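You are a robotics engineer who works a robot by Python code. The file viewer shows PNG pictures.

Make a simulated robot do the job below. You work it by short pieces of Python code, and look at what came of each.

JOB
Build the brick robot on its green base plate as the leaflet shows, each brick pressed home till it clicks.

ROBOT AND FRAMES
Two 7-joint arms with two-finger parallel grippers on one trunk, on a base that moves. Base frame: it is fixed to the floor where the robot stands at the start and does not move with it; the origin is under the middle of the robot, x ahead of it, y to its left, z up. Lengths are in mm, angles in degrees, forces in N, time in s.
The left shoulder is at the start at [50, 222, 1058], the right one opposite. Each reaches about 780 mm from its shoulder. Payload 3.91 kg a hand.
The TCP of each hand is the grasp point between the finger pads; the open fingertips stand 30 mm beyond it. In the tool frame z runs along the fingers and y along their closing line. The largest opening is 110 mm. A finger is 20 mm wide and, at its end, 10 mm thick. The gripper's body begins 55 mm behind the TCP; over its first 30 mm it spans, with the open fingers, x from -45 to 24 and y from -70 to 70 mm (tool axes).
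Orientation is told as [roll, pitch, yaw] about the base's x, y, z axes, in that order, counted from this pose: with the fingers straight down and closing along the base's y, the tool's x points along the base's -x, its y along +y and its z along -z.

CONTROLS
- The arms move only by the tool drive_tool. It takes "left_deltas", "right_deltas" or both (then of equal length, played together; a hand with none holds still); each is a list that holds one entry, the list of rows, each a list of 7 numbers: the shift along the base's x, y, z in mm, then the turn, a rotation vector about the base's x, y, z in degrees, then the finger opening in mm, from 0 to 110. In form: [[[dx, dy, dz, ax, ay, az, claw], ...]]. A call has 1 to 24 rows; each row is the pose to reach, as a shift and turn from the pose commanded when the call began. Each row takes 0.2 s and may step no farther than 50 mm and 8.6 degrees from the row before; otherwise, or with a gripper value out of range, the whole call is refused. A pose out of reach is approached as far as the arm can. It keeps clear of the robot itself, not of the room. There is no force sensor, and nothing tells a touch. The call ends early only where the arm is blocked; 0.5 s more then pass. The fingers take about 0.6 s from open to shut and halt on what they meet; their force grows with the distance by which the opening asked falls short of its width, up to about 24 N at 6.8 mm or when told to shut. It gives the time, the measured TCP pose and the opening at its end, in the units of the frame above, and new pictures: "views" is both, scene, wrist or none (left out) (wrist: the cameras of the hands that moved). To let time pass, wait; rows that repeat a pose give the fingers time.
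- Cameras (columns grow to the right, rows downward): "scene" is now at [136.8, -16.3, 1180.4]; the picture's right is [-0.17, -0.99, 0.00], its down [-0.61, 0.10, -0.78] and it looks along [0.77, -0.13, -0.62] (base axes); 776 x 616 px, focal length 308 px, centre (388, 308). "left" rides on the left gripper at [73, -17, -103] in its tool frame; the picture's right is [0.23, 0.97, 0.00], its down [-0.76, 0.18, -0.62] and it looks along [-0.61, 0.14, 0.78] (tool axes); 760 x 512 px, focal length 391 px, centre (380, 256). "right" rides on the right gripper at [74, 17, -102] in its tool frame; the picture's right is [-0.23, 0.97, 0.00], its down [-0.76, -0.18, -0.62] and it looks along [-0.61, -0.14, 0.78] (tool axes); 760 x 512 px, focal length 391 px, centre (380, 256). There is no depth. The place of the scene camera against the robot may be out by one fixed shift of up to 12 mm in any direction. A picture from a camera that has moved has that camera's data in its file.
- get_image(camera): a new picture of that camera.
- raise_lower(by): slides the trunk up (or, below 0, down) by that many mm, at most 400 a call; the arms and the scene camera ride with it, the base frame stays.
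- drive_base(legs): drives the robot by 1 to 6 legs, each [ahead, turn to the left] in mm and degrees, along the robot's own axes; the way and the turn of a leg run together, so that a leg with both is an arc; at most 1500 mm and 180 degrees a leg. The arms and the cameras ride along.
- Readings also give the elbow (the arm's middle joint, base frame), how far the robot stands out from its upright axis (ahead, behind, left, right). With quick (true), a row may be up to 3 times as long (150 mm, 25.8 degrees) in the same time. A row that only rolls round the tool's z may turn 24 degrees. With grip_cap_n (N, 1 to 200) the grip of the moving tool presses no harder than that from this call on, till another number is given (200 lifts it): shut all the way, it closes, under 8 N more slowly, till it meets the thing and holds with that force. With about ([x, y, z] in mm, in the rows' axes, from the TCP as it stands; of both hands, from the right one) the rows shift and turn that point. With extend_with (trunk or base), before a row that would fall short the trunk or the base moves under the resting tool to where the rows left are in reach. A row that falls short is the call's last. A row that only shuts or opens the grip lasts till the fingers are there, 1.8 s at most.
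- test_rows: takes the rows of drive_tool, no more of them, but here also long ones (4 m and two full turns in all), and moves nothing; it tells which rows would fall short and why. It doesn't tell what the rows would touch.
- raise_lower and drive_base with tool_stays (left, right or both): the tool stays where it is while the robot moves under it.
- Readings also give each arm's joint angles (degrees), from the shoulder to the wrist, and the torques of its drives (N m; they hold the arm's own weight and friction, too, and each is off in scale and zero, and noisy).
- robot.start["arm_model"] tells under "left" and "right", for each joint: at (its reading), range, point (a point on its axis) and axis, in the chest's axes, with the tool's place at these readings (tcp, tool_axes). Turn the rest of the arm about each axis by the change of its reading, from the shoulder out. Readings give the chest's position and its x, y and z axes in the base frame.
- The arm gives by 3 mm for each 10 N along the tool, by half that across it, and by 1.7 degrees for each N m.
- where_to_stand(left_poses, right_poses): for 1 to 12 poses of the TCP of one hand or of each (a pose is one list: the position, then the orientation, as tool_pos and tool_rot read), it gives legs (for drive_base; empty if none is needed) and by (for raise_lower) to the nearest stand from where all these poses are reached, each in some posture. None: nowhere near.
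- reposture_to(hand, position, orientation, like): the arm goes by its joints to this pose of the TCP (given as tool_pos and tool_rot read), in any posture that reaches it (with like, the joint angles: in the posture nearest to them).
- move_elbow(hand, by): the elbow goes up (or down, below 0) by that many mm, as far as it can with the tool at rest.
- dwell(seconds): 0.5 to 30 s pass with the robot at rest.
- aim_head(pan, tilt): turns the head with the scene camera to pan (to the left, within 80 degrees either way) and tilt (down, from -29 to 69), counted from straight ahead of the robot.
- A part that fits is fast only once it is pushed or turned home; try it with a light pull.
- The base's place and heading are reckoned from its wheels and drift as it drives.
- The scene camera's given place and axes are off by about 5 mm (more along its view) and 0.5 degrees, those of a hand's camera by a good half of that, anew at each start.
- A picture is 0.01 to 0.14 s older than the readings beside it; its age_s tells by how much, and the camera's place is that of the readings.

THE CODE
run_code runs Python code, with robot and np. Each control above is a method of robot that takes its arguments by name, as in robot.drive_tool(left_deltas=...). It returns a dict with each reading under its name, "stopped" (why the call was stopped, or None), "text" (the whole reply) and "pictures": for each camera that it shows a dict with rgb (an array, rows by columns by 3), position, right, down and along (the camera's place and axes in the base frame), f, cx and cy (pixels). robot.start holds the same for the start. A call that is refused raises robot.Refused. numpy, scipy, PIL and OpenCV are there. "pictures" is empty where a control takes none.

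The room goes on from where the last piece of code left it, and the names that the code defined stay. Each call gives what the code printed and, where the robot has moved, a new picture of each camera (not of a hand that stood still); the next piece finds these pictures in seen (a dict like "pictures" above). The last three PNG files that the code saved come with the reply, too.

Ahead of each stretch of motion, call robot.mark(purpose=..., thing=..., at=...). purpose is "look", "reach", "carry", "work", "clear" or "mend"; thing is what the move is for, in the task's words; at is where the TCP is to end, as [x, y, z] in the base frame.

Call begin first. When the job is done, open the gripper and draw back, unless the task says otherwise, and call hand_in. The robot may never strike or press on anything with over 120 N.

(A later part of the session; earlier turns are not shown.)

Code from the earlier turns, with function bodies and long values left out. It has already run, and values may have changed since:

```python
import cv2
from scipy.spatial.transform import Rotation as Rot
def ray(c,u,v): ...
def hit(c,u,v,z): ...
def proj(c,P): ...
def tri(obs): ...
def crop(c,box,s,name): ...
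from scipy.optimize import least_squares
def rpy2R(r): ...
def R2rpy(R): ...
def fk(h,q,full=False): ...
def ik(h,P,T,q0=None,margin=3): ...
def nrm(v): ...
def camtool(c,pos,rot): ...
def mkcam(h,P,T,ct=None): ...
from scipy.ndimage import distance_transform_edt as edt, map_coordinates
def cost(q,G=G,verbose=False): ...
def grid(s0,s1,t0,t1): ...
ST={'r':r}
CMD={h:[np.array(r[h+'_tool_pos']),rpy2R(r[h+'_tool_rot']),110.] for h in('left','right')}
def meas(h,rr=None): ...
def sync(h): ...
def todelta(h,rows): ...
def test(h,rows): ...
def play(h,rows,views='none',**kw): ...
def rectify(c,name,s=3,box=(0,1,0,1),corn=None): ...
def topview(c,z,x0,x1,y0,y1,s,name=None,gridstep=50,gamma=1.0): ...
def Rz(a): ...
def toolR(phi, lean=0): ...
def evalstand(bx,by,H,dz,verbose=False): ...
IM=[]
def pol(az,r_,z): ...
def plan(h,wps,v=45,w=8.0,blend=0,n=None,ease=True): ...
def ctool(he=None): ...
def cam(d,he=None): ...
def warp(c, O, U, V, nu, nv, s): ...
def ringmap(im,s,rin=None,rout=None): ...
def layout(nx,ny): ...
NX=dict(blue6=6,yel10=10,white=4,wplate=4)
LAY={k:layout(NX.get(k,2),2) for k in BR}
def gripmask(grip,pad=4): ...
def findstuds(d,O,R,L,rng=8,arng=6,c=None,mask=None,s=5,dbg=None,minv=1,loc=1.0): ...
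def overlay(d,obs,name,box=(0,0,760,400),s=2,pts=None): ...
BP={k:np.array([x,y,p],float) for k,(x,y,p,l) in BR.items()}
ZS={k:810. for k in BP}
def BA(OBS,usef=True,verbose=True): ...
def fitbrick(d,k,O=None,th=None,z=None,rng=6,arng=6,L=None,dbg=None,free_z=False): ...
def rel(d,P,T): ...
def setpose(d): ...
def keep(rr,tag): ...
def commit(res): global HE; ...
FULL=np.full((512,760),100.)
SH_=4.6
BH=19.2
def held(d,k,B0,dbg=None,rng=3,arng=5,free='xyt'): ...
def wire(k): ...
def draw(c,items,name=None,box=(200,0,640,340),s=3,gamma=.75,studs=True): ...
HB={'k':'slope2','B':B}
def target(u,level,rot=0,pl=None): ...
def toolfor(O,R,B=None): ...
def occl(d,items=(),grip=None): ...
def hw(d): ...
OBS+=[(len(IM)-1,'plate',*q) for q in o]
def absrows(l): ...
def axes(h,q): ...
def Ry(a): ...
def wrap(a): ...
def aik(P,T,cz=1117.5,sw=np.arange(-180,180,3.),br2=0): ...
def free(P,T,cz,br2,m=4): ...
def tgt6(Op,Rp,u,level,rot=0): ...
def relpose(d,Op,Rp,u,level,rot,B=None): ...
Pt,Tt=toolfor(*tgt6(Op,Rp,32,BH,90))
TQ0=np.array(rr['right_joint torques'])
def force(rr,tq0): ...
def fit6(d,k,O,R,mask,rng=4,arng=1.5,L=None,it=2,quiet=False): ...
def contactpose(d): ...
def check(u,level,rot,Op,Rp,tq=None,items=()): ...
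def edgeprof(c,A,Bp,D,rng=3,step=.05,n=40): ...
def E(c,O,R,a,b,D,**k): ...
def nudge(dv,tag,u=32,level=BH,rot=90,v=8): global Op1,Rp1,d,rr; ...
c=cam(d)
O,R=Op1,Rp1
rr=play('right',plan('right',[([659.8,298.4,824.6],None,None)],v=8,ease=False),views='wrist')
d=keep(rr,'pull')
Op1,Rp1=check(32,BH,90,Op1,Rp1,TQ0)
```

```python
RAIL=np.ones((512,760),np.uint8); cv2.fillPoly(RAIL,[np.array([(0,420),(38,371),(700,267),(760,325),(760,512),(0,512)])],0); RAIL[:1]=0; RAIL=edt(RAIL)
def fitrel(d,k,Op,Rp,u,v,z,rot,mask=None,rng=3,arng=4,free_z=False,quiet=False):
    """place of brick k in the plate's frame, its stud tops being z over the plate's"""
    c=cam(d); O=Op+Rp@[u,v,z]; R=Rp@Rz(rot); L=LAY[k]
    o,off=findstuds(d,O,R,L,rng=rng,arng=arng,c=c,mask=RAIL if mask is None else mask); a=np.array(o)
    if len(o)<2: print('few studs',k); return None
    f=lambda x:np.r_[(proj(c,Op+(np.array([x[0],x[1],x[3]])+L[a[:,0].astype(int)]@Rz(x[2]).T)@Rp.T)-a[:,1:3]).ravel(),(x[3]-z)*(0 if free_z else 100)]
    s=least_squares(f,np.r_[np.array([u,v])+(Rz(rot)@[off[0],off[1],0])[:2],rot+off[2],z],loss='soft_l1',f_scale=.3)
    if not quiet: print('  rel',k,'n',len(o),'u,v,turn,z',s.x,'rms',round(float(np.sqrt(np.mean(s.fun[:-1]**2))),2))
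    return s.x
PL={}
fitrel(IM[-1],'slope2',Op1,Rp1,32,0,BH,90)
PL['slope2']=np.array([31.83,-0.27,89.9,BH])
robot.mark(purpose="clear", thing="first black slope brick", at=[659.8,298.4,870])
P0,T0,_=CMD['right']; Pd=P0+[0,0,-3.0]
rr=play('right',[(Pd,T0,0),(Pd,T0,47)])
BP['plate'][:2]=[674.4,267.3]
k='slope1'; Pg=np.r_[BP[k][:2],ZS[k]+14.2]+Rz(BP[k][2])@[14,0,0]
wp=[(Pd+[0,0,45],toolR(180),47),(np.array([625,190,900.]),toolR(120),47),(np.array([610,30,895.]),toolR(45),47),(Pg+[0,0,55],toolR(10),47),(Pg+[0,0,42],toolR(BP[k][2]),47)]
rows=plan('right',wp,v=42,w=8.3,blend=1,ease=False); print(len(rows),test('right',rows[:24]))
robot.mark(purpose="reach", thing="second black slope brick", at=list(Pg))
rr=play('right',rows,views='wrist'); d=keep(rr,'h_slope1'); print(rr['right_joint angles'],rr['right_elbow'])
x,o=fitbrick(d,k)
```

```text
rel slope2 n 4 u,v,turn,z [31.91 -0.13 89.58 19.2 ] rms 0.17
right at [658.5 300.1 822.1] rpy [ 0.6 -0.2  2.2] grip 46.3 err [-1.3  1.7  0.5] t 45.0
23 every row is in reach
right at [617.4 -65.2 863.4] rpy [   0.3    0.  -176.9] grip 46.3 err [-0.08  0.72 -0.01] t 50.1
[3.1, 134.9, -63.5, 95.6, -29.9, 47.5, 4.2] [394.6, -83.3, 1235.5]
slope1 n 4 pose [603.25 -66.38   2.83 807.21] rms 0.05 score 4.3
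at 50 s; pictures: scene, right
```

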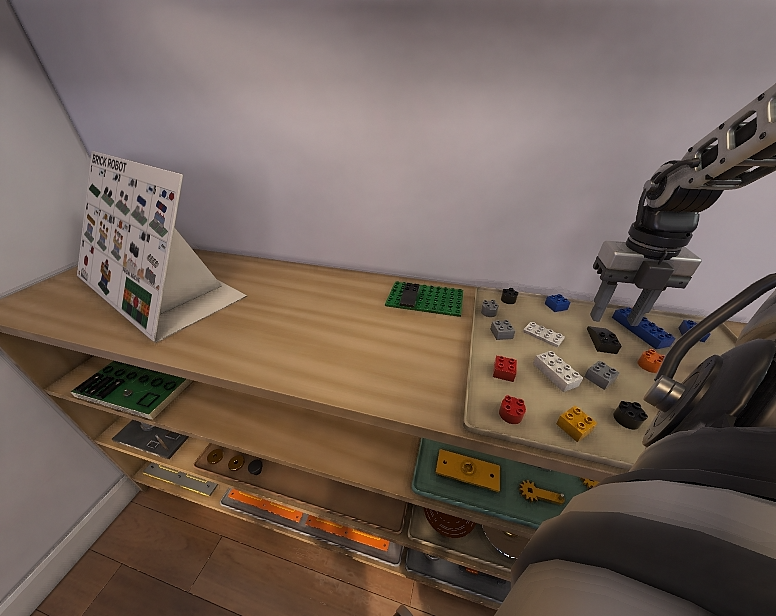

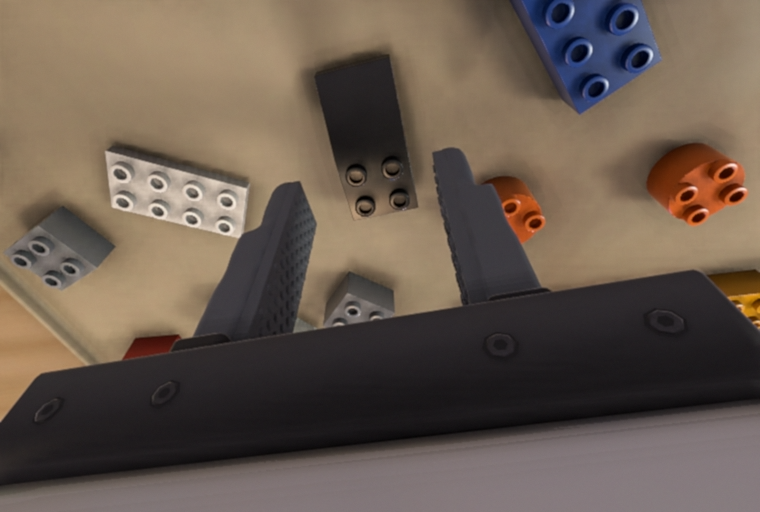

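```python
def addobs(d,ks,rng=6):
    n=[i for i,e in enumerate(IM) if e is d][0]
    for k in ks:
        x,o=fitbrick(d,k,rng=rng,arng=5 if len(LAY[k])<=8 else 2)
        if x is not None and len(o)>=3: OBS.extend((n,k,*q) for q in o)
ZS['wplate']=ZS['red']-12.8
addobs(d,['slope1','wplate','or2','blue6','grey1'])
commit(BA(OBS))
rr=robot.move_elbow(hand='right',by=-195); ST['r']=rr
print(rr['right_joint angles'],rr['right_elbow'],rr['right_tool_pos'],rr['stopped'])
g=robot.get_image(camera='right'); d=keep(g,'h_slope1b'); x,o=fitbrick(d,'slope1')
```

```text
slope1 n 4 pose [603.25 -66.38   2.83 807.21] rms 0.05 score 4.3
few studs wplate 0 (np.float64(6.0), np.float64(-0.4), np.float64(-1.0))
or2 n 4 pose [ 573.59 -213.75   33.6   807.21] rms 0.04 score 6.1
blue6 n 4 pose [ 669.28 -141.36  210.08  807.21] rms 0.04 score 6.4
grey1 n 4 pose [589.97 107.84 111.7  807.21] rms 0.04 score 4.2
HE [-5.76  1.54  4.23 -0.18  0.08 -0.16] sd [0.36 0.22 0.53 0.07 0.08 0.09] z [807.46 796.46 789.39   9.5    0.93] [0.65 5.04 0.78 0.12 0.18]
finger res [-0.09 -0.04  0.23 -0.3   0.23 -0.59  0.02  3.31 -0.04 -0.27  0.17 -1.46
 -0.25  0.81  0.22  0.23 -0.53 -0.1   0.21 -0.09]
{(0, 'slope1'): 0.12, (0, 'grey1'): 0.09, (0, 'grey2'): 0.08, (0, 'blue6'): 0.14, (0, 'blue2'): 0.14, (0, 'greyR'): 0.04, (0, 'or1'): 0.08, (0, 'white'): 0.07, (0, 'blackR1'): 0.13, (0, 'plate'): 0.06, (0, 'red'): 0.07, (0, 'blue1'): 0.05, (1, 'blackR2'): 0.17, (1, 'grey2'): 0.05, (1, 'slope1'): 0.11, (1, 'or1'): 0.07, (1, 'blue1'): 0.05, (2, 'slope2'): 0.17, (1, 'yel10'): 0.08, (2, 'yel10'): 0.06, (3, 'slope2'): 0.14, (3, 'yel10'): 0.06, (5, 'plate'): 0.08, (19, 'slope1'): 0.13, (19, 'or2'): 0.05, (19, 'blue6'): 0.08, (19, 'grey1'): 0.05}
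0 [ 0.22  0.42 -0.37 -0.02  0.02  0.03]
1 [ 0.14  0.38  0.33  0.03 -0.01  0.02]
2 [-0.47 -0.01 -0.33  0.    0.03  0.02]
3 [-0.2  -0.04 -0.03 -0.    0.   -0.02]
5 [ 0.12 -0.73  0.56 -0.04 -0.01  0.02]
19 [ 0.16 -0.08 -0.13 -0.01  0.02  0.02]
[88.0, 117.9, -85.8, 95.6, -89.0, 92.4, 31.0] [367.2, -207.6, 1039.8] [617.4, -65.2, 863.3] None
slope1 n 4 pose [603.38 -66.45   2.84 807.46] rms 0.06 score 4.4
at 53 s; pictures: scene
```

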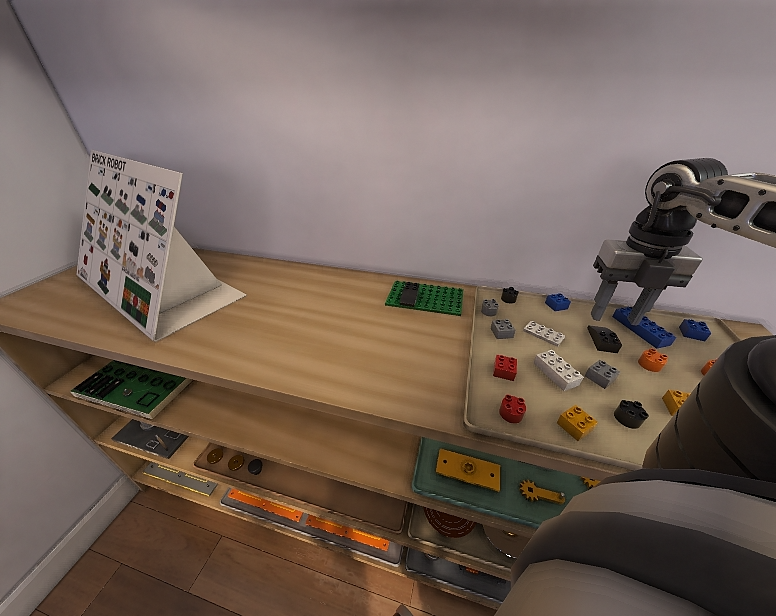

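```python
c=cam(d); O=hit(c,177,201,795); print(O); xw,o=fitbrick(d,'wplate',O=O,z=795,rng=4,free_z=True); BP['wplate']=xw[:3]; ZS['wplate']=xw[3]
OBS.extend((len(IM)-1,'wplate',*q) for q in o)
def grasp(k,d,x,phi=None,lean=0,fwd=0,tip=8.,op=None,v=16):
    """close on brick k (pose x from picture d); tips `tip` mm over its bottom"""
    global HB
    phi=x[2] if phi is None else phi; T=toolR(phi,lean); h=BH if k!='wplate' else WPH
    tipc=np.r_[x[:2],ZS[k]-SH_-h+tip]+Rz(phi)@[fwd,0,0]; Pg=tipc-30*T[:,2]
    Pc,Tc=rel(d,Pg,T); P0=CMD['right'][0]; op=op or CMD['right'][2]
    mid=Pc+[0,0,min(22,0.6*(P0[2]-Pc[2]))]
    rows=plan('right',[(mid,Tc,op),(Pc,Tc,op)],v=v,blend=.7)+[(Pc,Tc,0)]
    rr=play('right',rows,views='wrist'); e=keep(rr,'g_'+k)
    O=np.r_[x[:2],ZS[k]]; B0=(e['T'].T@(O-e['P']),e['T'].T@Rz(x[2]))
    B,o=held(e,k,B0); held(e,k,B,free='z'); HB={'k':k,'B':B}
    return e
WPH=6.4
e=grasp('slope1',d,x,fwd=14)
O,R=target(-32,BH,90); Pt,Tt=toolfor(O,R); print(Pt,R2rpy(Tt))
P0=CMD['right'][0]
wp=[(P0+[0,0,50],toolR(10),0),(np.array([610,20,895.]),toolR(55),0),(np.array([630,160,890.]),toolR(130),0),(Pt+[0,0,40],toolR(178),0),(Pt+[0,0,15],Tt,0)]
rows=plan('right',wp,v=42,w=8.3,blend=1,ease=False); print(len(rows),test('right',rows[:23]+[(Pt-[0,0,18],Tt,0)]))
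```

```text
[607.53  32.2  795.  ]
wplate n 8 pose [607.06  33.59  62.18 795.06] rms 0.05 score 5.3
right at [618.4 -64.  822.9] rpy [  -0.1    0.1 -176.9] grip 30.6 err [1.03 1.75 1.24] t 54.4
held slope1 n 4 delta [ 0.06 -0.04 -0.   -0.    0.    0.08] rms 0.11 O [-13.96   0.02  14.19]
held slope1 n 4 delta [-0.09  0.01 -0.11 -0.    0.    0.05] rms 0.1 O [-14.05   0.02  14.29]
[662.45 234.45 822.79] [-0.1   0.05  2.14]
23 every row is in reach
at 54 s; pictures: scene, right
```

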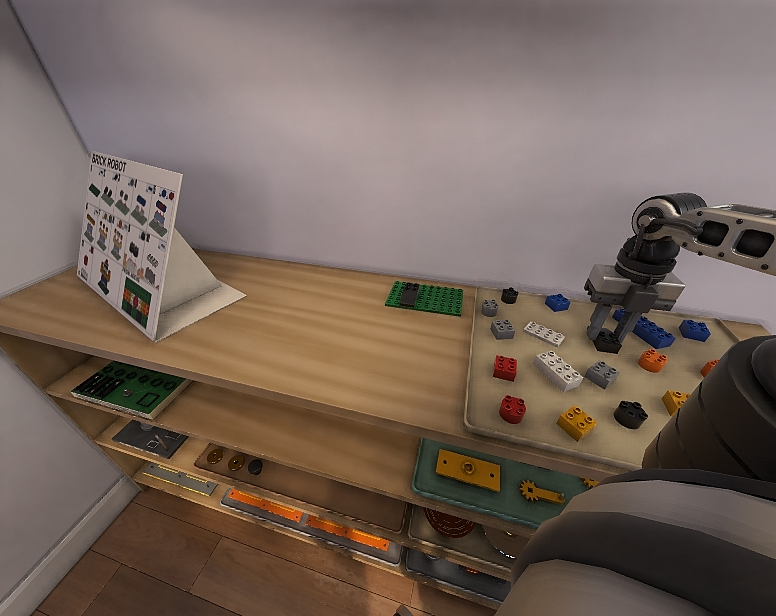

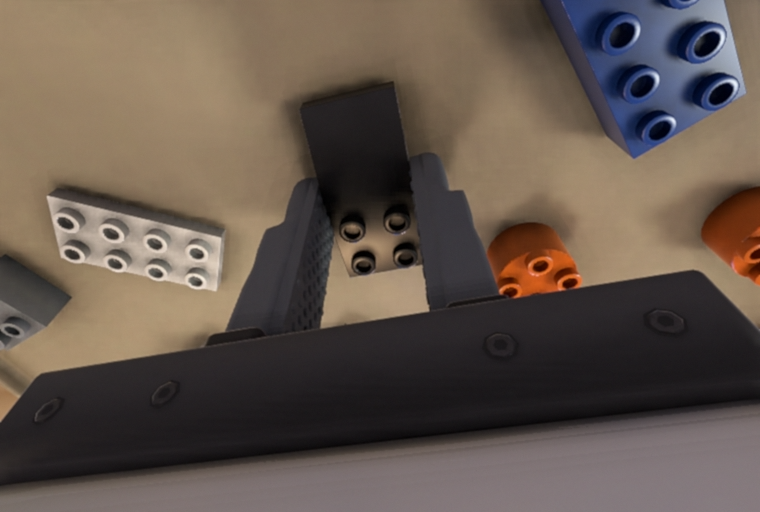

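```python
def placed(Op,Rp): return [(k,Op+Rp@[v[0],v[1],v[3]],Rp@Rz(v[2])) for k,v in PL.items()]
def seeplate(d,rng=5,withheld=True,quiet=False):
    global Op1,Rp1
    O,R=np.r_[BP['plate'][:2],ZS['plate']],Rz(BP['plate'][2])
    (Op1,Rp1),o=fit6(d,'plate',O,R,occl(d,([hw(d)] if withheld else [])+placed(O,R)),rng=rng,quiet=quiet)
    return Op1,Rp1
robot.mark(purpose="carry", thing="second black slope brick to the base plate", at=list(Pt))
rr=play('right',rows,views='wrist'); d=keep(rr,'hov_slope1'); print(rr['right_joint angles'],rr['right_elbow'])
seeplate(d); held(d,'slope1',HB['B']); relpose(d,Op1,Rp1,-32,BH,90); fitrel(d,'slope2',Op1,Rp1,32,0,BH,90,mask=occl(d))
TQ0=np.array(rr['right_joint torques'])
```

```text
right at [662.9 235.1 838. ] rpy [0.  0.  2.3] grip 30.6 err [0.45 0.65 0.21] t 59.5
[84.6, 69.2, -84.2, 73.2, -92.0, 90.2, -122.1] [504.8, -5.3, 1026.8]
fit6 plate 17 moved [-1.74 -0.47  0.37] [ 0.04 -0.02 -0.03] [0.02 0.02 0.04 0.04 0.04 0.02] rms 0.11
held slope1 n 4 delta [-0.06  0.04 -0.    0.   -0.   -0.26] rms 0.21 O [-14.02  -0.02  14.19]
brick vs its place (along, across, up) [ 0.49 -1.78 14.65] turn [ 0.01 -0.    0.18]
  rel slope2 n 4 u,v,turn,z [32.   -0.02 89.98 19.2 ] rms 0.12
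at 59 s; pictures: scene, right
```

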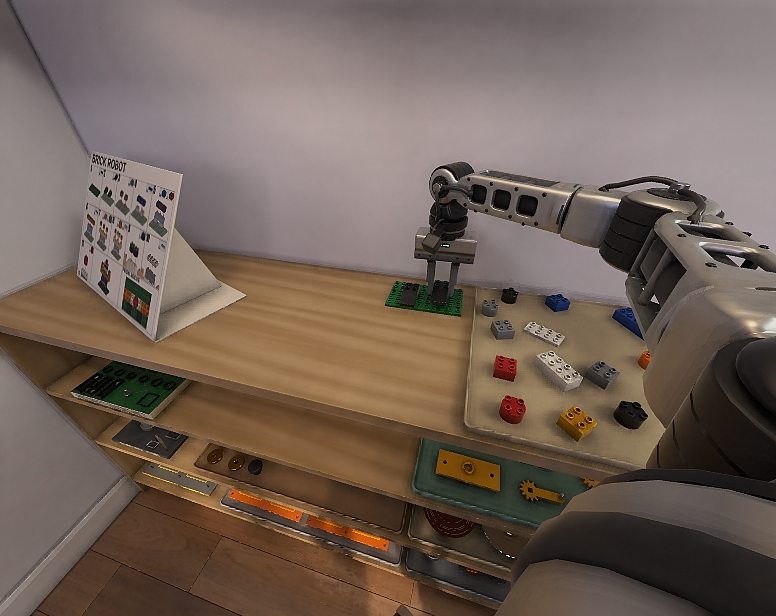

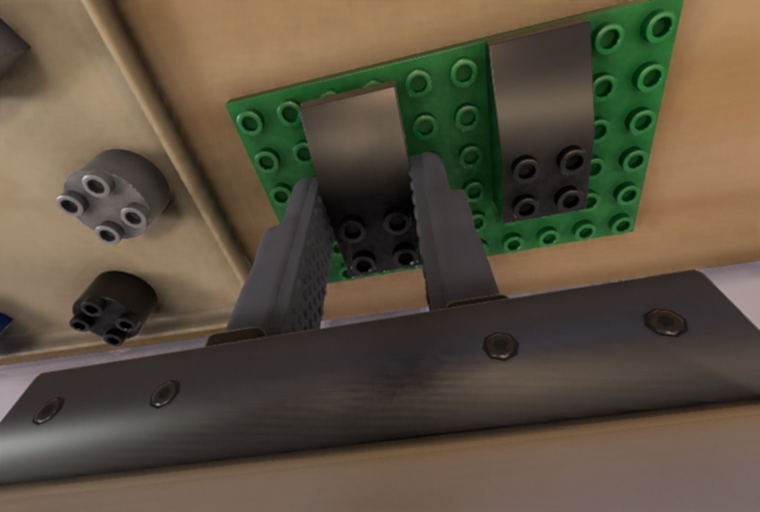

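```python
PL['slope2']=np.array([32,0,90,BH])
TG={}
def setT(u,level,rot): TG.update(u=u,level=level,rot=rot)
def touch(d,below=1.0,v=5):
    """from the hover picture d down to a light touch on the stud tops"""
    Pt,Tt=toolfor(*tgt6(Op1,Rp1,TG['u'],TG['level'],TG['rot'])); Pc,Tc=rel(d,Pt,Tt); TG.update(Pt=Pt,Pc=Pc)
    BP['plate'][:2]=Op1[:2]; BP['plate'][2]=np.degrees(np.arctan2(Rp1[1,0],Rp1[0,0]))
    z0=CMD['right'][0][2]-Pc[2]
    rows=plan('right',[(Pc+[0,0,max(7.5,z0-5)],Tc,None),(Pc+[0,0,4.2-below],Tc,None)],v=v,ease=False)
    rr=play('right',rows,views='wrist'); e=keep(rr,'touch_'+HB['k']); return look(e)
def look(e):
    contactpose(e); seeplate(e,quiet=True); k=HB['k']
    err,a=relpose(e,Op1,Rp1,TG['u'],TG['level'],TG['rot'])
    x=fitrel(e,k,Op1,Rp1,TG['u']+err[0],err[1],TG['level']+err[2],TG['rot'])
    xz=fitrel(e,k,Op1,Rp1,TG['u']+err[0],err[1],TG['level']+err[2],TG['rot'],free_z=True)
    print('  plate',Op1,'force',force(ST['r'],TQ0))
    return e,err,x
setT(-32,BH,90); e,err,x=touch(d)
```

```text
right at [660.7 234.5 827.4] rpy [0.  0.1 2.2] grip 30.6 err [0.02 0.54 1.07] t 60.4
brick vs its place (along, across, up) [0.14 0.09 3.8 ] turn [ 0.02 -0.02 -0.04]
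  rel slope1 n 4 u,v,turn,z [-31.91   0.03  89.7   23.  ] rms 0.22
  rel slope1 n 4 u,v,turn,z [-32.08  -0.73  89.7   21.94] rms 0.11
  plate [673.58 267.   790.23] force [-0.01  1.11 -1.22]
at 60 s; pictures: scene, right
```

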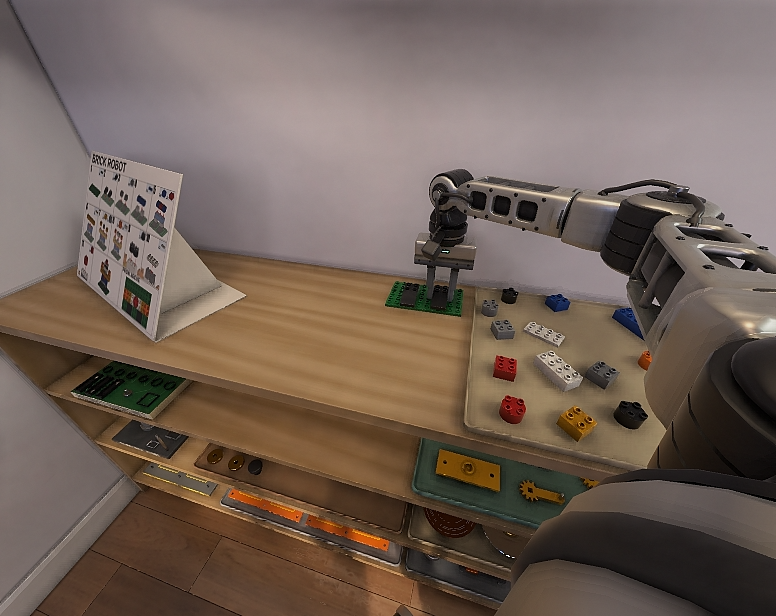

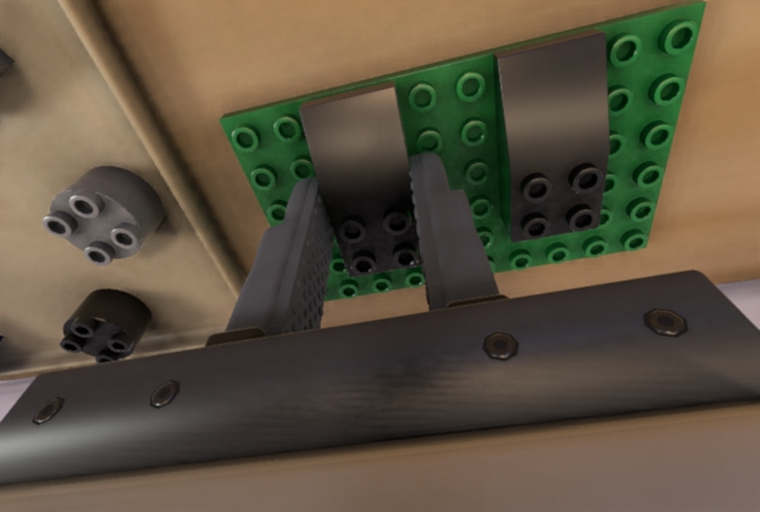

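```python
def press(depth=12,dv=(0,0)):
    """command `depth` mm under home"""
    k=HB['k']; robot.mark(purpose="work", thing="press home: "+NAME[k], at=[float(a) for a in TG['Pt']])
    P=CMD['right'][0]+Rp1@[dv[0],dv[1],0]; P[2]=TG['Pc'][2]-depth
    rr=play('right',plan('right',[(P,None,None)],v=5,ease=False),views='wrist'); return look(keep(rr,'press_'+k))
def pull(up=3.):
    k=HB['k']; robot.mark(purpose="work", thing="light pull on "+NAME[k], at=[float(a) for a in TG['Pt']+[0,0,up]])
    P=CMD['right'][0].copy(); P[2]=TG['Pc'][2]+up; TG['up']=up
    rr=play('right',plan('right',[(P,None,None)],v=9,ease=False),views='wrist'); return look(keep(rr,'pull_'+k))
NAME=dict(slope1='second black slope brick',grey1='first grey 2x2 brick',grey2='second grey 2x2 brick',blue6='blue 2x6 brick',blue1='first blue 2x2 brick',blue2='second blue 2x2 brick',red='red 2x2 brick',yel10='yellow 2x10 brick',yel1='second yellow 2x2 brick',yel2='first yellow 2x2 brick',greyR='grey round brick',or1='first orange round brick',or2='second orange round brick',white='white 2x4 brick',wplate='white 2x4 plate',blackR1='first black round brick',blackR2='second black round brick',redR='red round brick')
e,err,x=press(12)
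if abs(err[2])<0.8: e,err,x=pull()
```

```text
right at [661.6 234.7 824.1] rpy [ 0.1 -0.2  2.2] grip 30.6 err [ 0.92  0.74 12.97] t 61.5
brick vs its place (along, across, up) [0.14 0.13 0.07] turn [-0.23 -0.25 -0.07]
  rel slope1 n 4 u,v,turn,z [-31.91  -0.08  89.49  19.27] rms 0.2
  rel slope1 n 4 u,v,turn,z [-32.05  -0.69  89.52  18.43] rms 0.12
  plate [674.64 267.02 790.81] force [  0.02   4.05 -21.99]
right at [660.3 234.2 826.3] rpy [-0.1  0.1  2.2] grip 30.6 err [-0.38  0.24  0.17] t 62.4
brick vs its place (along, across, up) [0.14 0.15 0.11] turn [-0.25 -0.22 -0.08]
  rel slope1 n 4 u,v,turn,z [-31.91  -0.06  89.54  19.31] rms 0.19
  rel slope1 n 4 u,v,turn,z [-32.02  -0.59  89.58  18.56] rms 0.13
  plate [672.91 266.86 792.52] force [0.51 1.2  0.73]
at 62 s; pictures: scene
```

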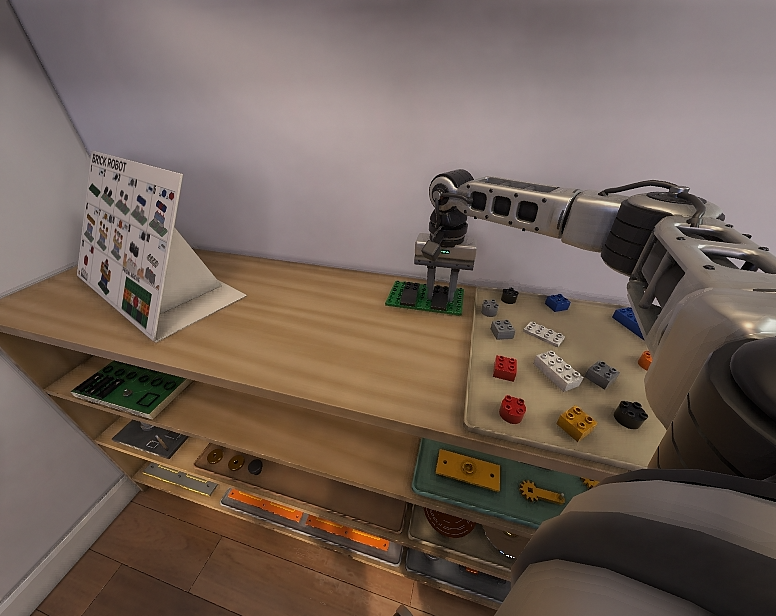

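```python
PL['slope1']=np.array([-32,0,90,BH])
dd=[e for e in IM if e['tag']=='hov_slope1'][0]; c=cam(dd)
print('back edge',edgeprof(c,np.array([757,330,779.]),np.array([757,420,779.]),np.array([1,0,0.]),rng=15,step=.25))
c=cam(IM[0]); print('back edge',edgeprof(c,np.array([757,200,779.]),np.array([757,320,779.]),np.array([1,0,0.]),rng=15,step=.25))
addobs(dd,['greyR','blackR1'])
def ext(k,phi,lean):
    T=toolR(phi,lean); tip=np.r_[BP[k][:2],791.]
    pts=[[x,y,z] for x in(-24,24) for y in(-61,61) for z in(-70,-110)]+[[x,y,-55] for x in(-16,16) for y in(-58,58)]+[[-45,y,z] for y in(-24,24) for z in(-55,-110)]+[[110,y,z] for y in(-6,46) for z in(-90,-130)]
    pts+=[[47*np.cos(a),47*np.sin(a),z] for a in np.linspace(0,6.28,13) for z in(-115,-235)]
    return round((tip+(np.array(pts)-[0,0,30])@T.T)[:,0].max())
for k,opts in dict(blue1=[(120,25),(120,32),(210,12),(210,20),(210,30)],blue6=[(210,0),(210,15),(30,-20)],blue2=[(81,0),(171,0),(-99,0)],blackR1=[(170,12),(170,18),(215,15),(125,30),(150,18)]).items():
    for ph,l in opts:
        T=toolR(ph,l); P=np.r_[BP[k][:2],791.]-30*T[:,2]; q,_=aik(P,T,1037,np.array([60.,90,110]),1)
        print(k,ph,l,'x max',ext(k,ph,l),'q7',q[:,6],'q6',q[:,5],'q5',q[:,4])
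S7=robot.get_image(camera='scene')['pictures']['scene']; crop(S7,(380,160,500,330),6,'a.png')
```

```text
back edge [(-14.5, 7), (-9.25, 5), (0.0, 27)]
back edge [(-8.75, 4), (1.25, 10), (6.0, 9), (14.5, 3)]
greyR n 4 pose [652.63 131.22 110.85 807.46] rms 0.05 score 5.4
blackR1 n 4 pose [710.87  91.71 125.53 807.46] rms 0.06 score 3.5
blue1 120 25 x max 755 q7 [-66.51 -72.45 -80.47] q6 [ 73.96  93.37 104.4 ] q5 [ -96.23 -117.78 -133.76]
blue1 120 32 x max 749 q7 [-60.27 -68.82 -78.52] q6 [ 77.56  96.52 106.68] q5 [-103.71 -125.02 -141.4 ]
blue1 210 12 x max 747 q7 [ 179.76 -176.89 -179.31] q6 [55.75 75.2  88.16] q5 [ -68.97  -93.13 -107.86]
blue1 210 20 x max 736 q7 [-178.17 -175.35 -178.36] q6 [45.58 66.51 80.29] q5 [ -72.05  -95.14 -108.52]
blue1 210 30 x max 722 q7 [-175.06 -174.04 -178.2 ] q6 [32.82 55.16 69.65] q5 [ -77.74  -98.62 -110.01]
blue6 210 0 x max 721 q7 [161.54 164.88 162.83] q6 [70.13 87.59 99.31] q5 [ -66.86  -91.79 -108.02]
blue6 210 15 x max 700 q7 [159.05 164.36 162.92] q6 [52.95 72.47 85.82] q5 [ -63.9   -88.78 -103.36]
blue6 30 -20 x max 747 q7 [-22.94 -16.66 -17.88] q6 [47.23 67.2  80.95] q5 [ -62.44  -87.79 -101.96]
blue2 81 0 x max 748 q7 [-88.43 -85.63 -87.14] q6 [75.22 87.54 95.87] q5 [ -63.47  -91.16 -109.34]
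blue2 171 0 x max 732 q7 [-178.43 -175.63 -177.14] q6 [75.22 87.54 95.87] q5 [ -63.47  -91.16 -109.34]
blue2 -99 0 x max 748 q7 [91.57 94.37 92.86] q6 [75.22 87.54 95.87] q5 [ -63.46  -91.15 -109.34]
blackR1 170 12 x max 742 q7 [-118.31 -119.07 -123.77] q6 [61.06 81.25 93.93] q5 [ -81.03 -103.07 -117.65]
blackR1 170 18 x max 732 q7 [-109.92 -113.92 -120.35] q6 [57.93 79.04 91.87] q5 [ -90.25 -109.87 -123.34]
blackR1 215 15 x max 744 q7 [-171.21 -168.87 -171.95] q6 [51.83 72.22 85.6 ] q5 [ -72.62  -95.76 -109.75]
blackR1 125 30 x max 745 q7 [-58.49 -65.56 -74.44] q6 [ 78.96  97.75 108.02] q5 [ -99.6  -121.81 -138.67]
blackR1 150 18 x max 738 q7 [ -89.82  -93.85 -100.47] q6 [64.84 85.25 97.47] q5 [ -90.52 -111.23 -125.81]
at 62 s; pictures: a.png
```

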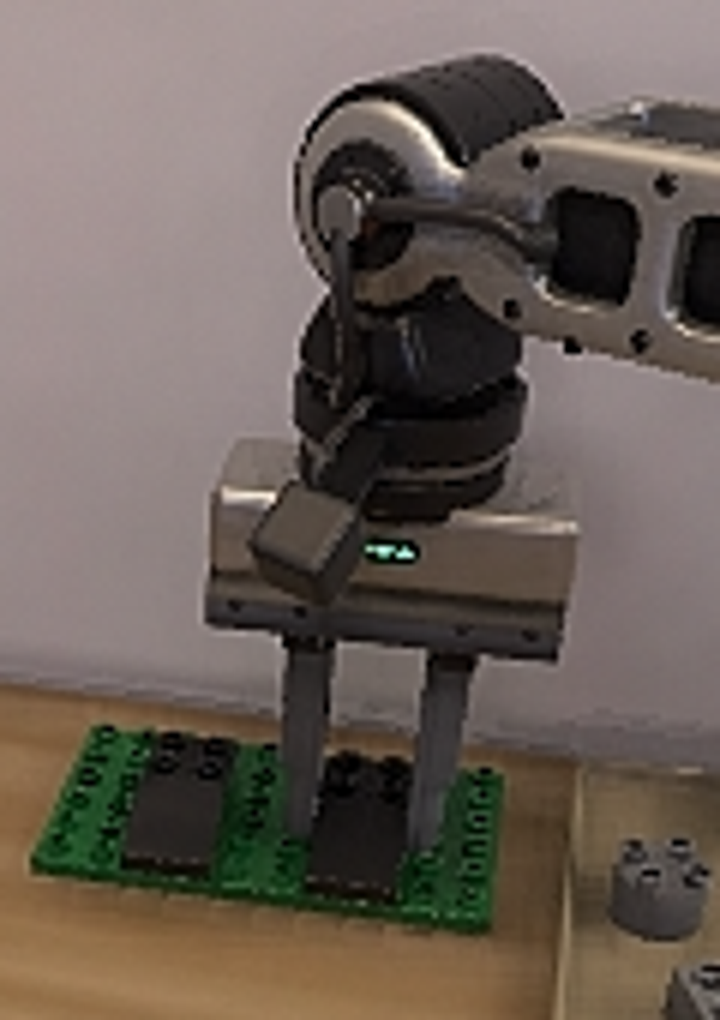

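```python
def release(op=46):
    k=HB['k']; PL[k]=np.array([TG['u'],0,TG['rot'],TG['level']],float)
    P0,T0,_=CMD['right']; Pd=P0-[0,0,TG['up']]
    robot.mark(purpose="clear", thing=NAME[k], at=[float(a) for a in Pd+[0,0,35]])
    return [(Pd,T0,0),(Pd,T0,op)]
def gotobrick(k,phi,lean=0,op=48,via=(),zt=None,h=40,pre=(),dry=False,rise=35):
    T=toolR(phi,lean); tip=np.r_[BP[k][:2],ZS[k]-SH_-(BH if k!='wplate' else WPH)+8]; Pg=tip-30*T[:,2]
    if pre and not dry: play('right',pre)
    P0,T0,g0=CMD['right']
    if pre and dry: g0=pre[-1][2]
    wp=[(P0+[0,0,rise],T0,g0)]+[(np.array(p,float),R,op) for p,R in via]+[(Pg+[0,0,h+16],T,op),(Pg+[0,0,h],T,op)]
    rows=plan('right',wp,v=42,w=8.0,blend=1,ease=False)
    t=test('right',(rows[1::2] if len(rows)>22 else rows)+[rows[-1],(Pg,T,op)]); print(len(rows),t)
    if dry or 'every row' not in t: return None,None
    robot.mark(purpose="reach", thing=NAME[k], at=[float(a) for a in Pg])
    rr=play('right',rows,views='wrist'); d=keep(rr,'h_'+k); print(rr['right_joint angles'],rr['right_elbow'])
    x,o=fitbrick(d,k)
    if x is not None: print('  off by',x[:3]-BP[k])
    return d,x
d,x=gotobrick('grey1',111.7,pre=release(),via=[((625,170,880),toolR(145))])
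```

```text
right at [659.8 234.  824.4] rpy [-0.1  0.1  2.2] grip 45.6 err [-0.88  0.04  1.27] t 63.0
10 every row is in reach
right at [590.  108.2 863.2] rpy [  0.2   0.  -68.4] grip 47.6 err [-0.29  0.8   1.54] t 65.5
[82.4, 98.4, -80.4, 105.6, -88.5, 91.6, -47.9] [440.0, -142.0, 1044.0]
grey1 n 4 pose [591.14 108.07 111.56 807.46] rms 0.09 score 5.1
  off by [ 0.85  0.67 -0.1 ]
at 65 s; pictures: scene, right
```

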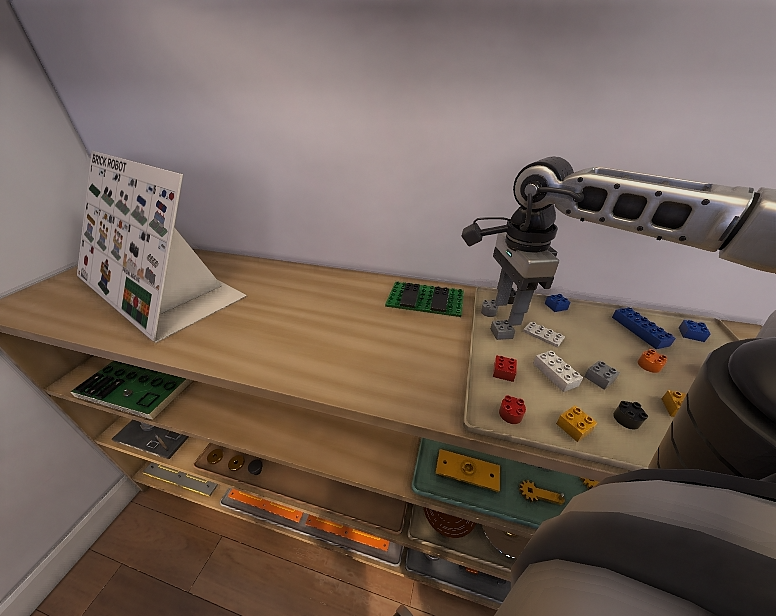

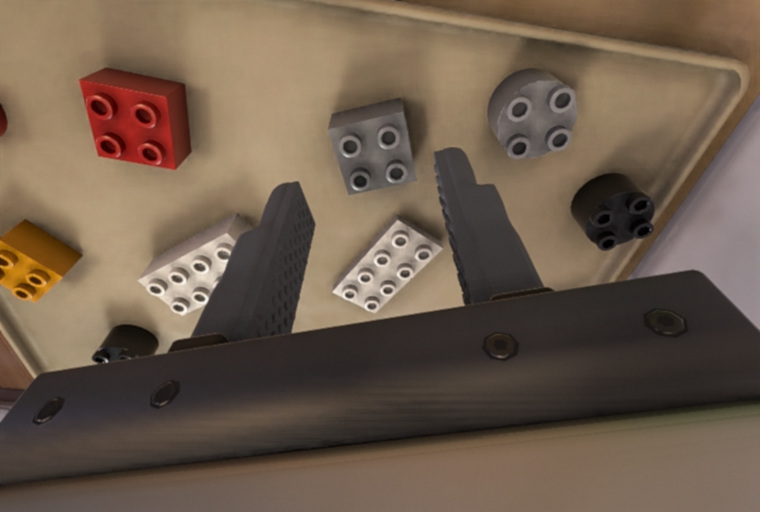

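```python
def carry(u,level,phi,via=(),h=15,rise=45,off=(0,0),dry=False):
    """phi: wanted camera side at the plate; the brick's turn is the nearest quarter turn"""
    global TQ0
    k=HB['k']; best=None
    for rot in ((0,90,180,270) if len(LAY[k])==4 else (0,180)):
        Pt,Tt=toolfor(*target(u,level,rot)); dd=abs(wrap(np.degrees(np.arctan2(Tt[1,0],Tt[0,0]))-phi))
        if best is None or dd<best[0]: best=(dd,rot,Pt,Tt)
    _,rot,Pt,Tt=best; setT(u,level,rot); P0,T0,_=CMD['right']; o3=Rz(BP['plate'][2])@[off[0],off[1],0]
    wp=[(P0+[0,0,rise],T0,0)]+[(np.array(p,float),R,0) for p,R in via]+[(Pt+o3+[0,0,h+22],Tt,0),(Pt+o3+[0,0,h],Tt,0)]
    rows=plan('right',wp,v=42,w=8.0,blend=.8,ease=False)
    t=test('right',(rows[1::2] if len(rows)>22 else rows)+[rows[-1],(Pt-[0,0,16],Tt,0)]); print(len(rows),t,'to',Pt,R2rpy(Tt),'rot',rot)
    if dry or 'every row' not in t: return None
    robot.mark(purpose="carry", thing=NAME[k], at=[float(a) for a in Pt])
    rr=play('right',rows,views='wrist'); d=keep(rr,'hov_'+k); print(rr['right_joint angles'],rr['right_elbow'])
    seeplate(d); held(d,k,HB['B']); held(d,k,HB['B'],free='z'); relpose(d,Op1,Rp1,u,level,rot); TQ0=np.array(rr['right_joint torques'])
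    return d
e=grasp('grey1',d,x)
d=carry(32,2*BH,92,via=[((640,220,895),toolR(98))])
```

```text
right at [591.9 109.2 820.8] rpy [  0.1  -0.1 -68.2] grip 30.5 err [ 0.76  1.13 -0.86] t 67.4
held grey1 n 4 delta [-0.82  0.21  0.    0.    0.   -0.04] rms 0.11 O [-0.81 -0.23 14.2 ]
held grey1 n 4 delta [ 0.19 -0.05  0.3  -0.    0.    0.02] rms 0.07 O [-0.63 -0.18 13.9 ]
7 every row is in reach to [672.54 299.28 841.99] [  0.05  -0.02 -87.82] rot 0
right at [674.  299.2 855.6] rpy [  0.3   0.1 -87.7] grip 30.5 err [ 1.46 -0.08 -1.39] t 69.4
[87.4, 56.0, -83.5, 58.4, -93.7, 92.8, -33.6] [506.5, 63.6, 1031.3]
fit6 plate 14 moved [-1.81  0.09  0.72] [-0.09 -0.17  0.26] [0.02 0.01 0.12 0.13 0.09 0.02] rms 0.07
held grey1 n 4 delta [-0.06 -0.09  0.   -0.    0.    0.22] rms 0.09 O [-0.87 -0.14 14.2 ]
held grey1 n 4 delta [ 0.03 -0.11  0.15 -0.    0.    0.21] rms 0.08 O [-0.78 -0.12 14.05]
brick vs its place (along, across, up) [-0.23 -2.13 14.33] turn [ 0.06 -0.21 -0.24]
at 69 s; pictures: scene, right
```

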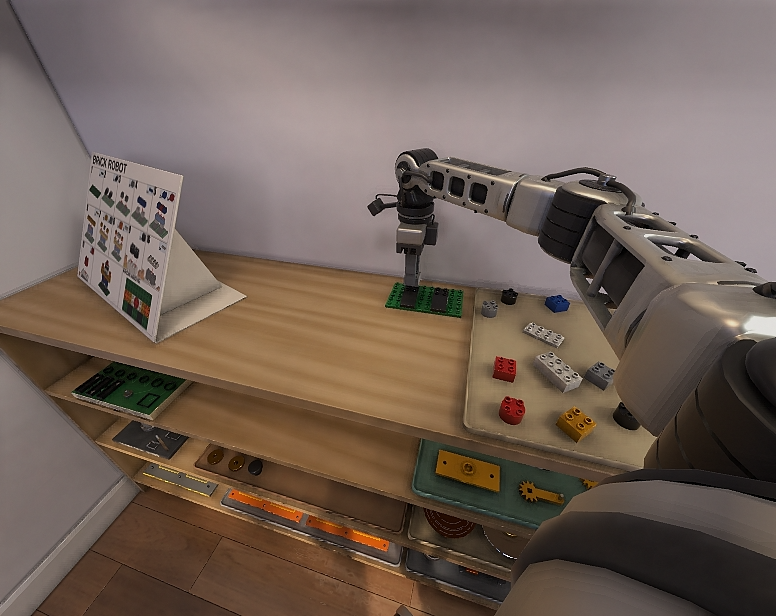

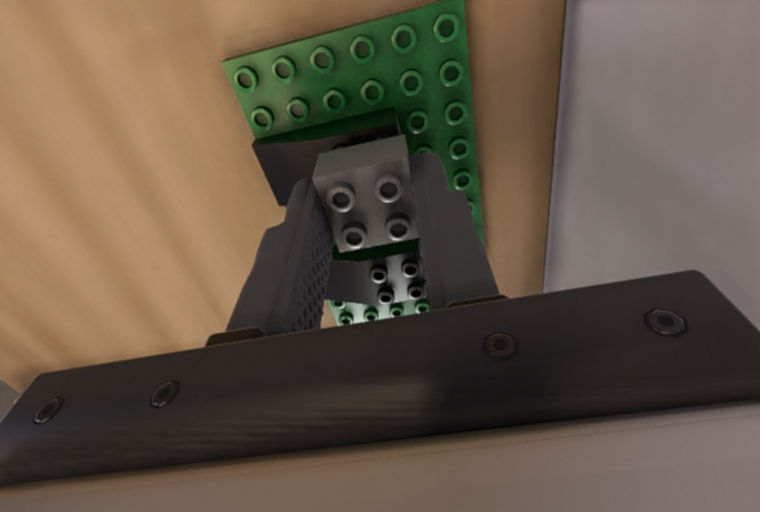

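```python
def box(k):
    if k=='plate': return np.array([-80,-48,-10.6]),np.array([80,48,-4.6])
    a=NX.get(k,2)*8; h=WPH if k=='wplate' else BH
    return np.array([-a,-16,-SH_-h]),np.array([a+(32 if k.startswith('slope') else 0),16,-1.0])
def visible(C,pts,items):
    ok=np.ones(len(pts),bool)
    for k,O,R in items:
        lo,hi=box(k); c=R.T@(C-O); dd=(pts-O)@R-c; dd[abs(dd)<1e-9]=1e-9
        t1=(lo-c)/dd; t2=(hi-c)/dd; tn=np.minimum(t1,t2).max(1); tf=np.maximum(t1,t2).min(1)
        ok&=~((tn<tf)&(tn<1)&(tf>0))
    return ok
def modelobs(d,O,R,withheld=True,rng=1,dbg=None):
    c=cam(d); gm=gripmask(d['grip']); items=placed(O,R); allit=items+([hw(d)] if withheld else []); out=[]
    for k,Ok,Rk in [('plate',O,R)]+items:
        L=LAY[k]; W=Ok+L@Rk.T; ok=np.ones(len(L),bool)
        for dv in([0,0,0],[3.6,0,0],[-3.6,0,0],[0,3.6,0],[0,-3.6,0]):
            ok&=visible(c['position'],W+Rk@np.array(dv,float),[i for i in allit if i[0]!=k])
        uv=proj(c,W); ppm=c['f']/((W-c['position'])@c['along'])
        ok&=map_coordinates(gm,[uv[:,1],uv[:,0]],order=1,cval=0)>3.2*ppm
        if not ok.any(): continue
        o,off=findstuds(d,Ok,Rk,L[ok],rng=rng,arng=0.5 if ok.sum()>8 else 0,c=c,mask=FULL)
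        idx=np.where(ok)[0]
        out+=[(k,R.T@(W[idx[q[0]]]-O),q[1],q[2],q[3]) for q in o]
    return out
def fitmodel(d,O,R,withheld=True,tilt=0.12,quiet=False,rng=2):
    c=cam(d)
    for it in range(2):
        ob=modelobs(d,O,R,withheld,rng=rng if it==0 else 1); X=np.array([o[1] for o in ob]); uv=np.array([o[2:4] for o in ob])
        w=np.array([0.5 if (o[0].startswith('slope') or o[0].startswith('black')) else 1 for o in ob])[:,None]
        def mk(x): return O+x[:3],Rot.from_rotvec(x[3:],degrees=True).as_matrix()@R
        def f(x):
            O1,R1=mk(x); return np.r_[((proj(c,O1+X@R1.T)-uv)*w).ravel()/0.1,np.degrees(R1[:2,2])/tilt]
        s=least_squares(f,np.zeros(6),loss='soft_l1',f_scale=1.5); O,R=mk(s.x)
    if not quiet:
        cov=np.linalg.inv(s.jac.T@s.jac); import collections
        print('  model',dict(collections.Counter(o[0] for o in ob)),'at',O,'yaw',round(np.degrees(np.arctan2(R[1,0],R[0,0])),2),'tilt',np.degrees(R[:2,2]),'sd',np.sqrt(np.diag(cov))[2:5],'rms',round(float(np.sqrt(np.mean(s.fun[:-2]**2))*.1),2))
    return O,R,ob
def seeplate(d,rng=6,withheld=True,quiet=False,tilt=0.12):
    global Op1,Rp1,LASTOB
    O,R=np.r_[BP['plate'][:2],ZS['plate']],Rz(BP['plate'][2])
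    if d['tag'].startswith('pull'): O=O+[0,0,2.5]; tilt=1
    if d['tag'].startswith('press'): tilt=.3
    o,off=findstuds(d,O,R,LAY['plate'],rng=rng,arng=2,mask=occl(d,([hw(d)] if withheld else [])+placed(O,R)))
    O=O+R@[off[0],off[1],0]; R=R@Rz(off[2])
    Op1,Rp1,LASTOB=fitmodel(d,O,R,withheld,tilt=tilt)
    return Op1,Rp1
def look(e):
    contactpose(e); seeplate(e); k=HB['k']
    err,a=relpose(e,Op1,Rp1,TG['u'],TG['level'],TG['rot'])
    x=fitrel(e,k,Op1,Rp1,TG['u']+err[0],err[1],TG['level']+err[2],TG['rot'])
    xz=fitrel(e,k,Op1,Rp1,TG['u']+err[0],err[1],TG['level']+err[2],TG['rot'],free_z=True)
    print('  force',force(ST['r'],TQ0))
    return e,err,x
seeplate(d); relpose(d,Op1,Rp1,TG['u'],TG['level'],TG['rot'])
e,err,x=touch(d)
```

```text
model {'plate': 14, 'slope1': 4} at [671.69 266.55 789.94] yaw 92.29 tilt [-0.12 -0.05] sd [0.07 0.07 0.09] rms 0.08
brick vs its place (along, across, up) [-0.09 -2.08 14.43] turn [ 0.01 -0.06 -0.24]
right at [671.  300.1 846.4] rpy [  0.2   0.1 -87.7] grip 30.5 err [0.52 0.79 0.64] t 70.4
  model {'plate': 15, 'slope1': 1} at [672.65 266.34 789.79] yaw 92.28 tilt [-0.05  0.06] sd [0.09 0.09 0.08] rms 0.08
brick vs its place (along, across, up) [-0.05  0.55  3.75] turn [-0.04 -0.13 -0.16]
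  rel grey1 n 4 u,v,turn,z [31.91  0.46 -0.01 42.15] rms 0.08
  rel grey1 n 4 u,v,turn,z [31.94  0.45 -0.01 42.21] rms 0.08
  force [ 1.12  0.31 -1.6 ]
at 70 s; pictures: scene, right
```

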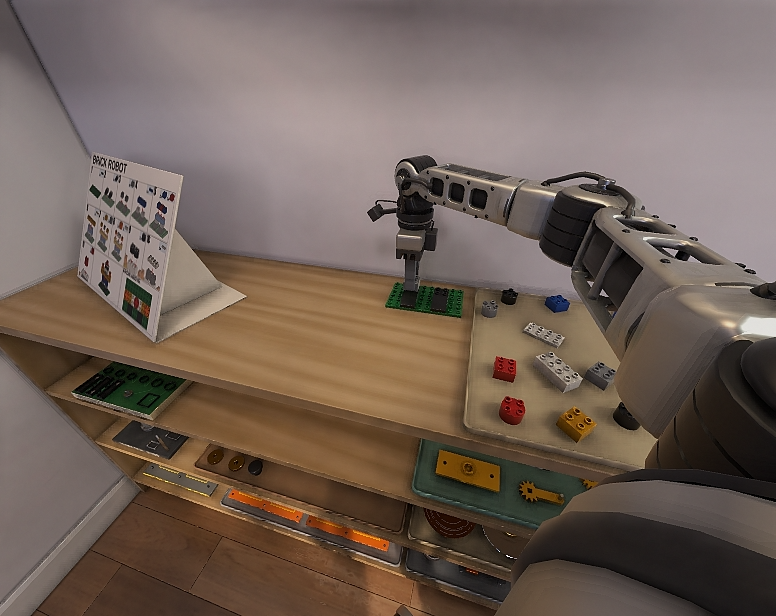

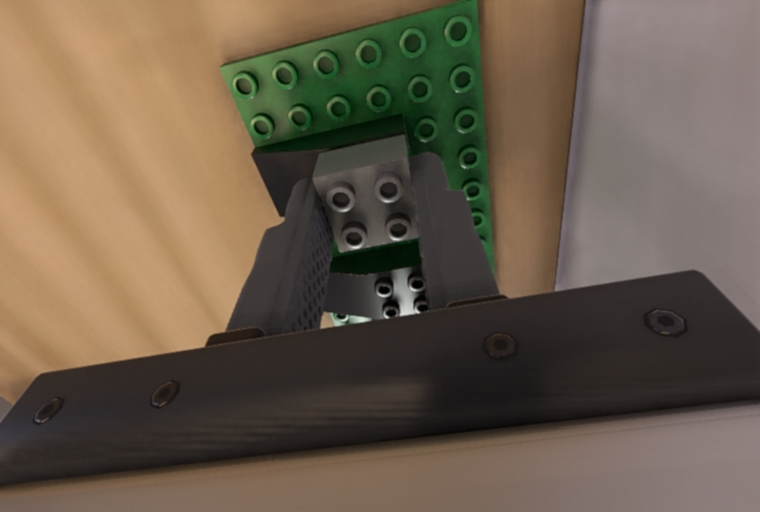

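```python
def press(depth=11,dv=(0,0)):
    k=HB['k']; robot.mark(purpose="work", thing="press home: "+NAME[k], at=[float(a) for a in TG['Pt']])
    P1=CMD['right'][0]+Rp1@[dv[0],dv[1],0]-[0,0,0.8]; P=P1.copy(); P[2]=TG['Pc'][2]-depth; T=CMD['right'][1]
    rows=[(P1,T,0)] if np.hypot(*dv)>0.25 else []
    z0=P1[2] if rows else CMD['right'][0][2]
    rows+=[(np.r_[P[:2],z0+(P[2]-z0)*f],T,0) for f in(0.25,0.62,1)]
    rr=play('right',rows,views='wrist'); return look(keep(rr,'press_'+k))
e,err,x=press(11,dv=(0.05,-0.6))
if abs(err[2])<0.8: e,err,x=pull()
```

```text
right at [671.3 300.3 842.7] rpy [  0.4   0.2 -87.7] grip 30.5 err [ 0.22  0.92 11.14] t 71.5
  model {'plate': 15, 'slope1': 2} at [672.11 267.11 790.27] yaw 92.36 tilt [-0.17  0.07] sd [0.08 0.09 0.11] rms 0.09
brick vs its place (along, across, up) [-0.4   0.09 -0.24] turn [-0.09 -0.28 -0.27]
  rel grey1 n 4 u,v,turn,z [31.52 -0.01 -0.11 38.16] rms 0.06
  rel grey1 n 4 u,v,turn,z [31.57 -0.03 -0.11 38.26] rms 0.06
  force [  0.52   2.98 -19.47]
right at [670.3 301.3 846.4] rpy [  0.2   0.1 -87.7] grip 30.5 err [-0.78  1.92  0.84] t 72.4
  model {'plate': 15, 'slope1': 2} at [671.64 268.35 793.44] yaw 92.37 tilt [-0.02  0.03] sd [0.08 0.09 0.11] rms 0.08
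brick vs its place (along, across, up) [-0.35  0.09 -0.2 ] turn [-0.05 -0.16 -0.27]
  rel grey1 n 4 u,v,turn,z [31.57 -0.01 -0.02 38.2 ] rms 0.07
  rel grey1 n 4 u,v,turn,z [31.71 -0.05 -0.02 38.43] rms 0.06
  force [ 0.54 -0.1  -0.01]
at 72 s; pictures: scene
```

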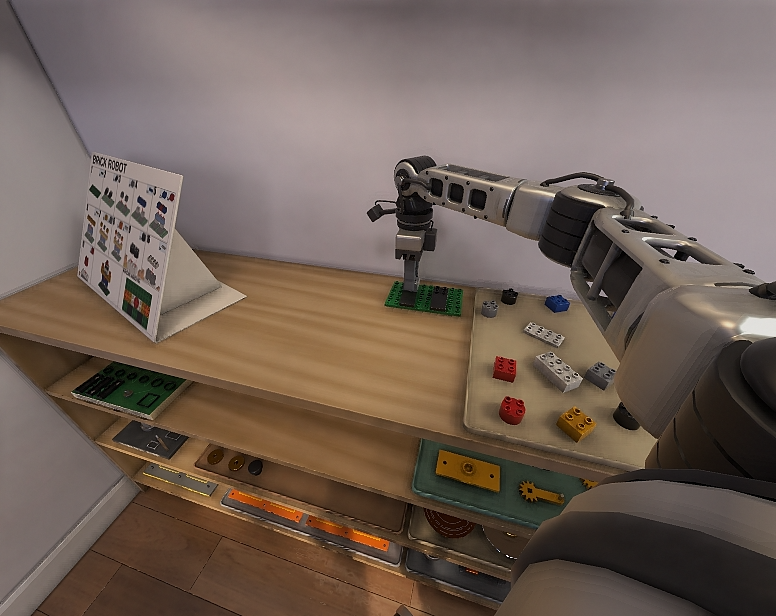

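```python
d,x=gotobrick('grey2',-40.8,pre=release(),via=[((625,230,895),toolR(68)),((565,90,895),toolR(10))])
if x is not None and np.linalg.norm(x[:2]-BP['grey2'][:2])<4:
    e=grasp('grey2',d,x,phi=x[2]-180)
    d=carry(-32,2*BH,-88,via=[((610,120,890),toolR(-72))])
```

```text
right at [671.5 299.9 842. ] rpy [ -0.    0.1 -87.4] grip 45.7 err [ 0.42  0.52 -0.56] t 73.1
18 every row is in reach
right at [518.6 -39.3 861.2] rpy [ -0.1   0.1 139.4] grip 47.5 err [-0.23  0.33 -0.46] t 77.1
[90.0, 130.5, -87.3, 121.8, -88.6, 92.3, 88.2] [308.5, -238.1, 1039.1]
grey2 n 4 pose [519.39 -39.34 139.37 807.46] rms 0.08 score 4.8
  off by [0.56 0.29 0.04]
right at [519.6 -38.3 820.8] rpy [  0.    0.1 139.5] grip 30.5 err [ 0.21  1.04 -0.86] t 79.2
held grey2 n 4 delta [ 0.34 -0.03  0.   -0.   -0.    0.03] rms 0.15 O [-0.36 -0.04 14.2 ]
held grey2 n 4 delta [-0.32  0.1   0.55  0.   -0.   -0.03] rms 0.09 O [-0.04  0.07 13.65]
10 every row is in reach to [672.95 234.24 841.99] [ 0.01  0.08 92.35] rot 0
right at [673.2 236.2 857.4] rpy [-0.1  0.2 92.2] grip 30.5 err [0.25 1.96 0.41] t 81.7
[86.6, 67.8, -83.0, 69.8, -92.7, 93.3, 145.8] [504.5, 5.1, 1032.4]
  model {'plate': 14, 'grey1': 2} at [672.52 265.89 789.49] yaw 92.5 tilt [0.1  0.02] sd [0.05 0.05 0.06] rms 0.08
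held grey2 n 4 delta [-0.01 -0.01  0.   -0.   -0.    0.05] rms 0.16 O [-0.34 -0.05 14.2 ]
held grey2 n 4 delta [-0.45  0.11  0.74  0.   -0.    0.06] rms 0.08 O [ 0.09  0.07 13.46]
brick vs its place (along, across, up) [ 0.66  1.   14.9 ] turn [-0.17  0.07 -0.32]
at 82 s; pictures: scene, right
```

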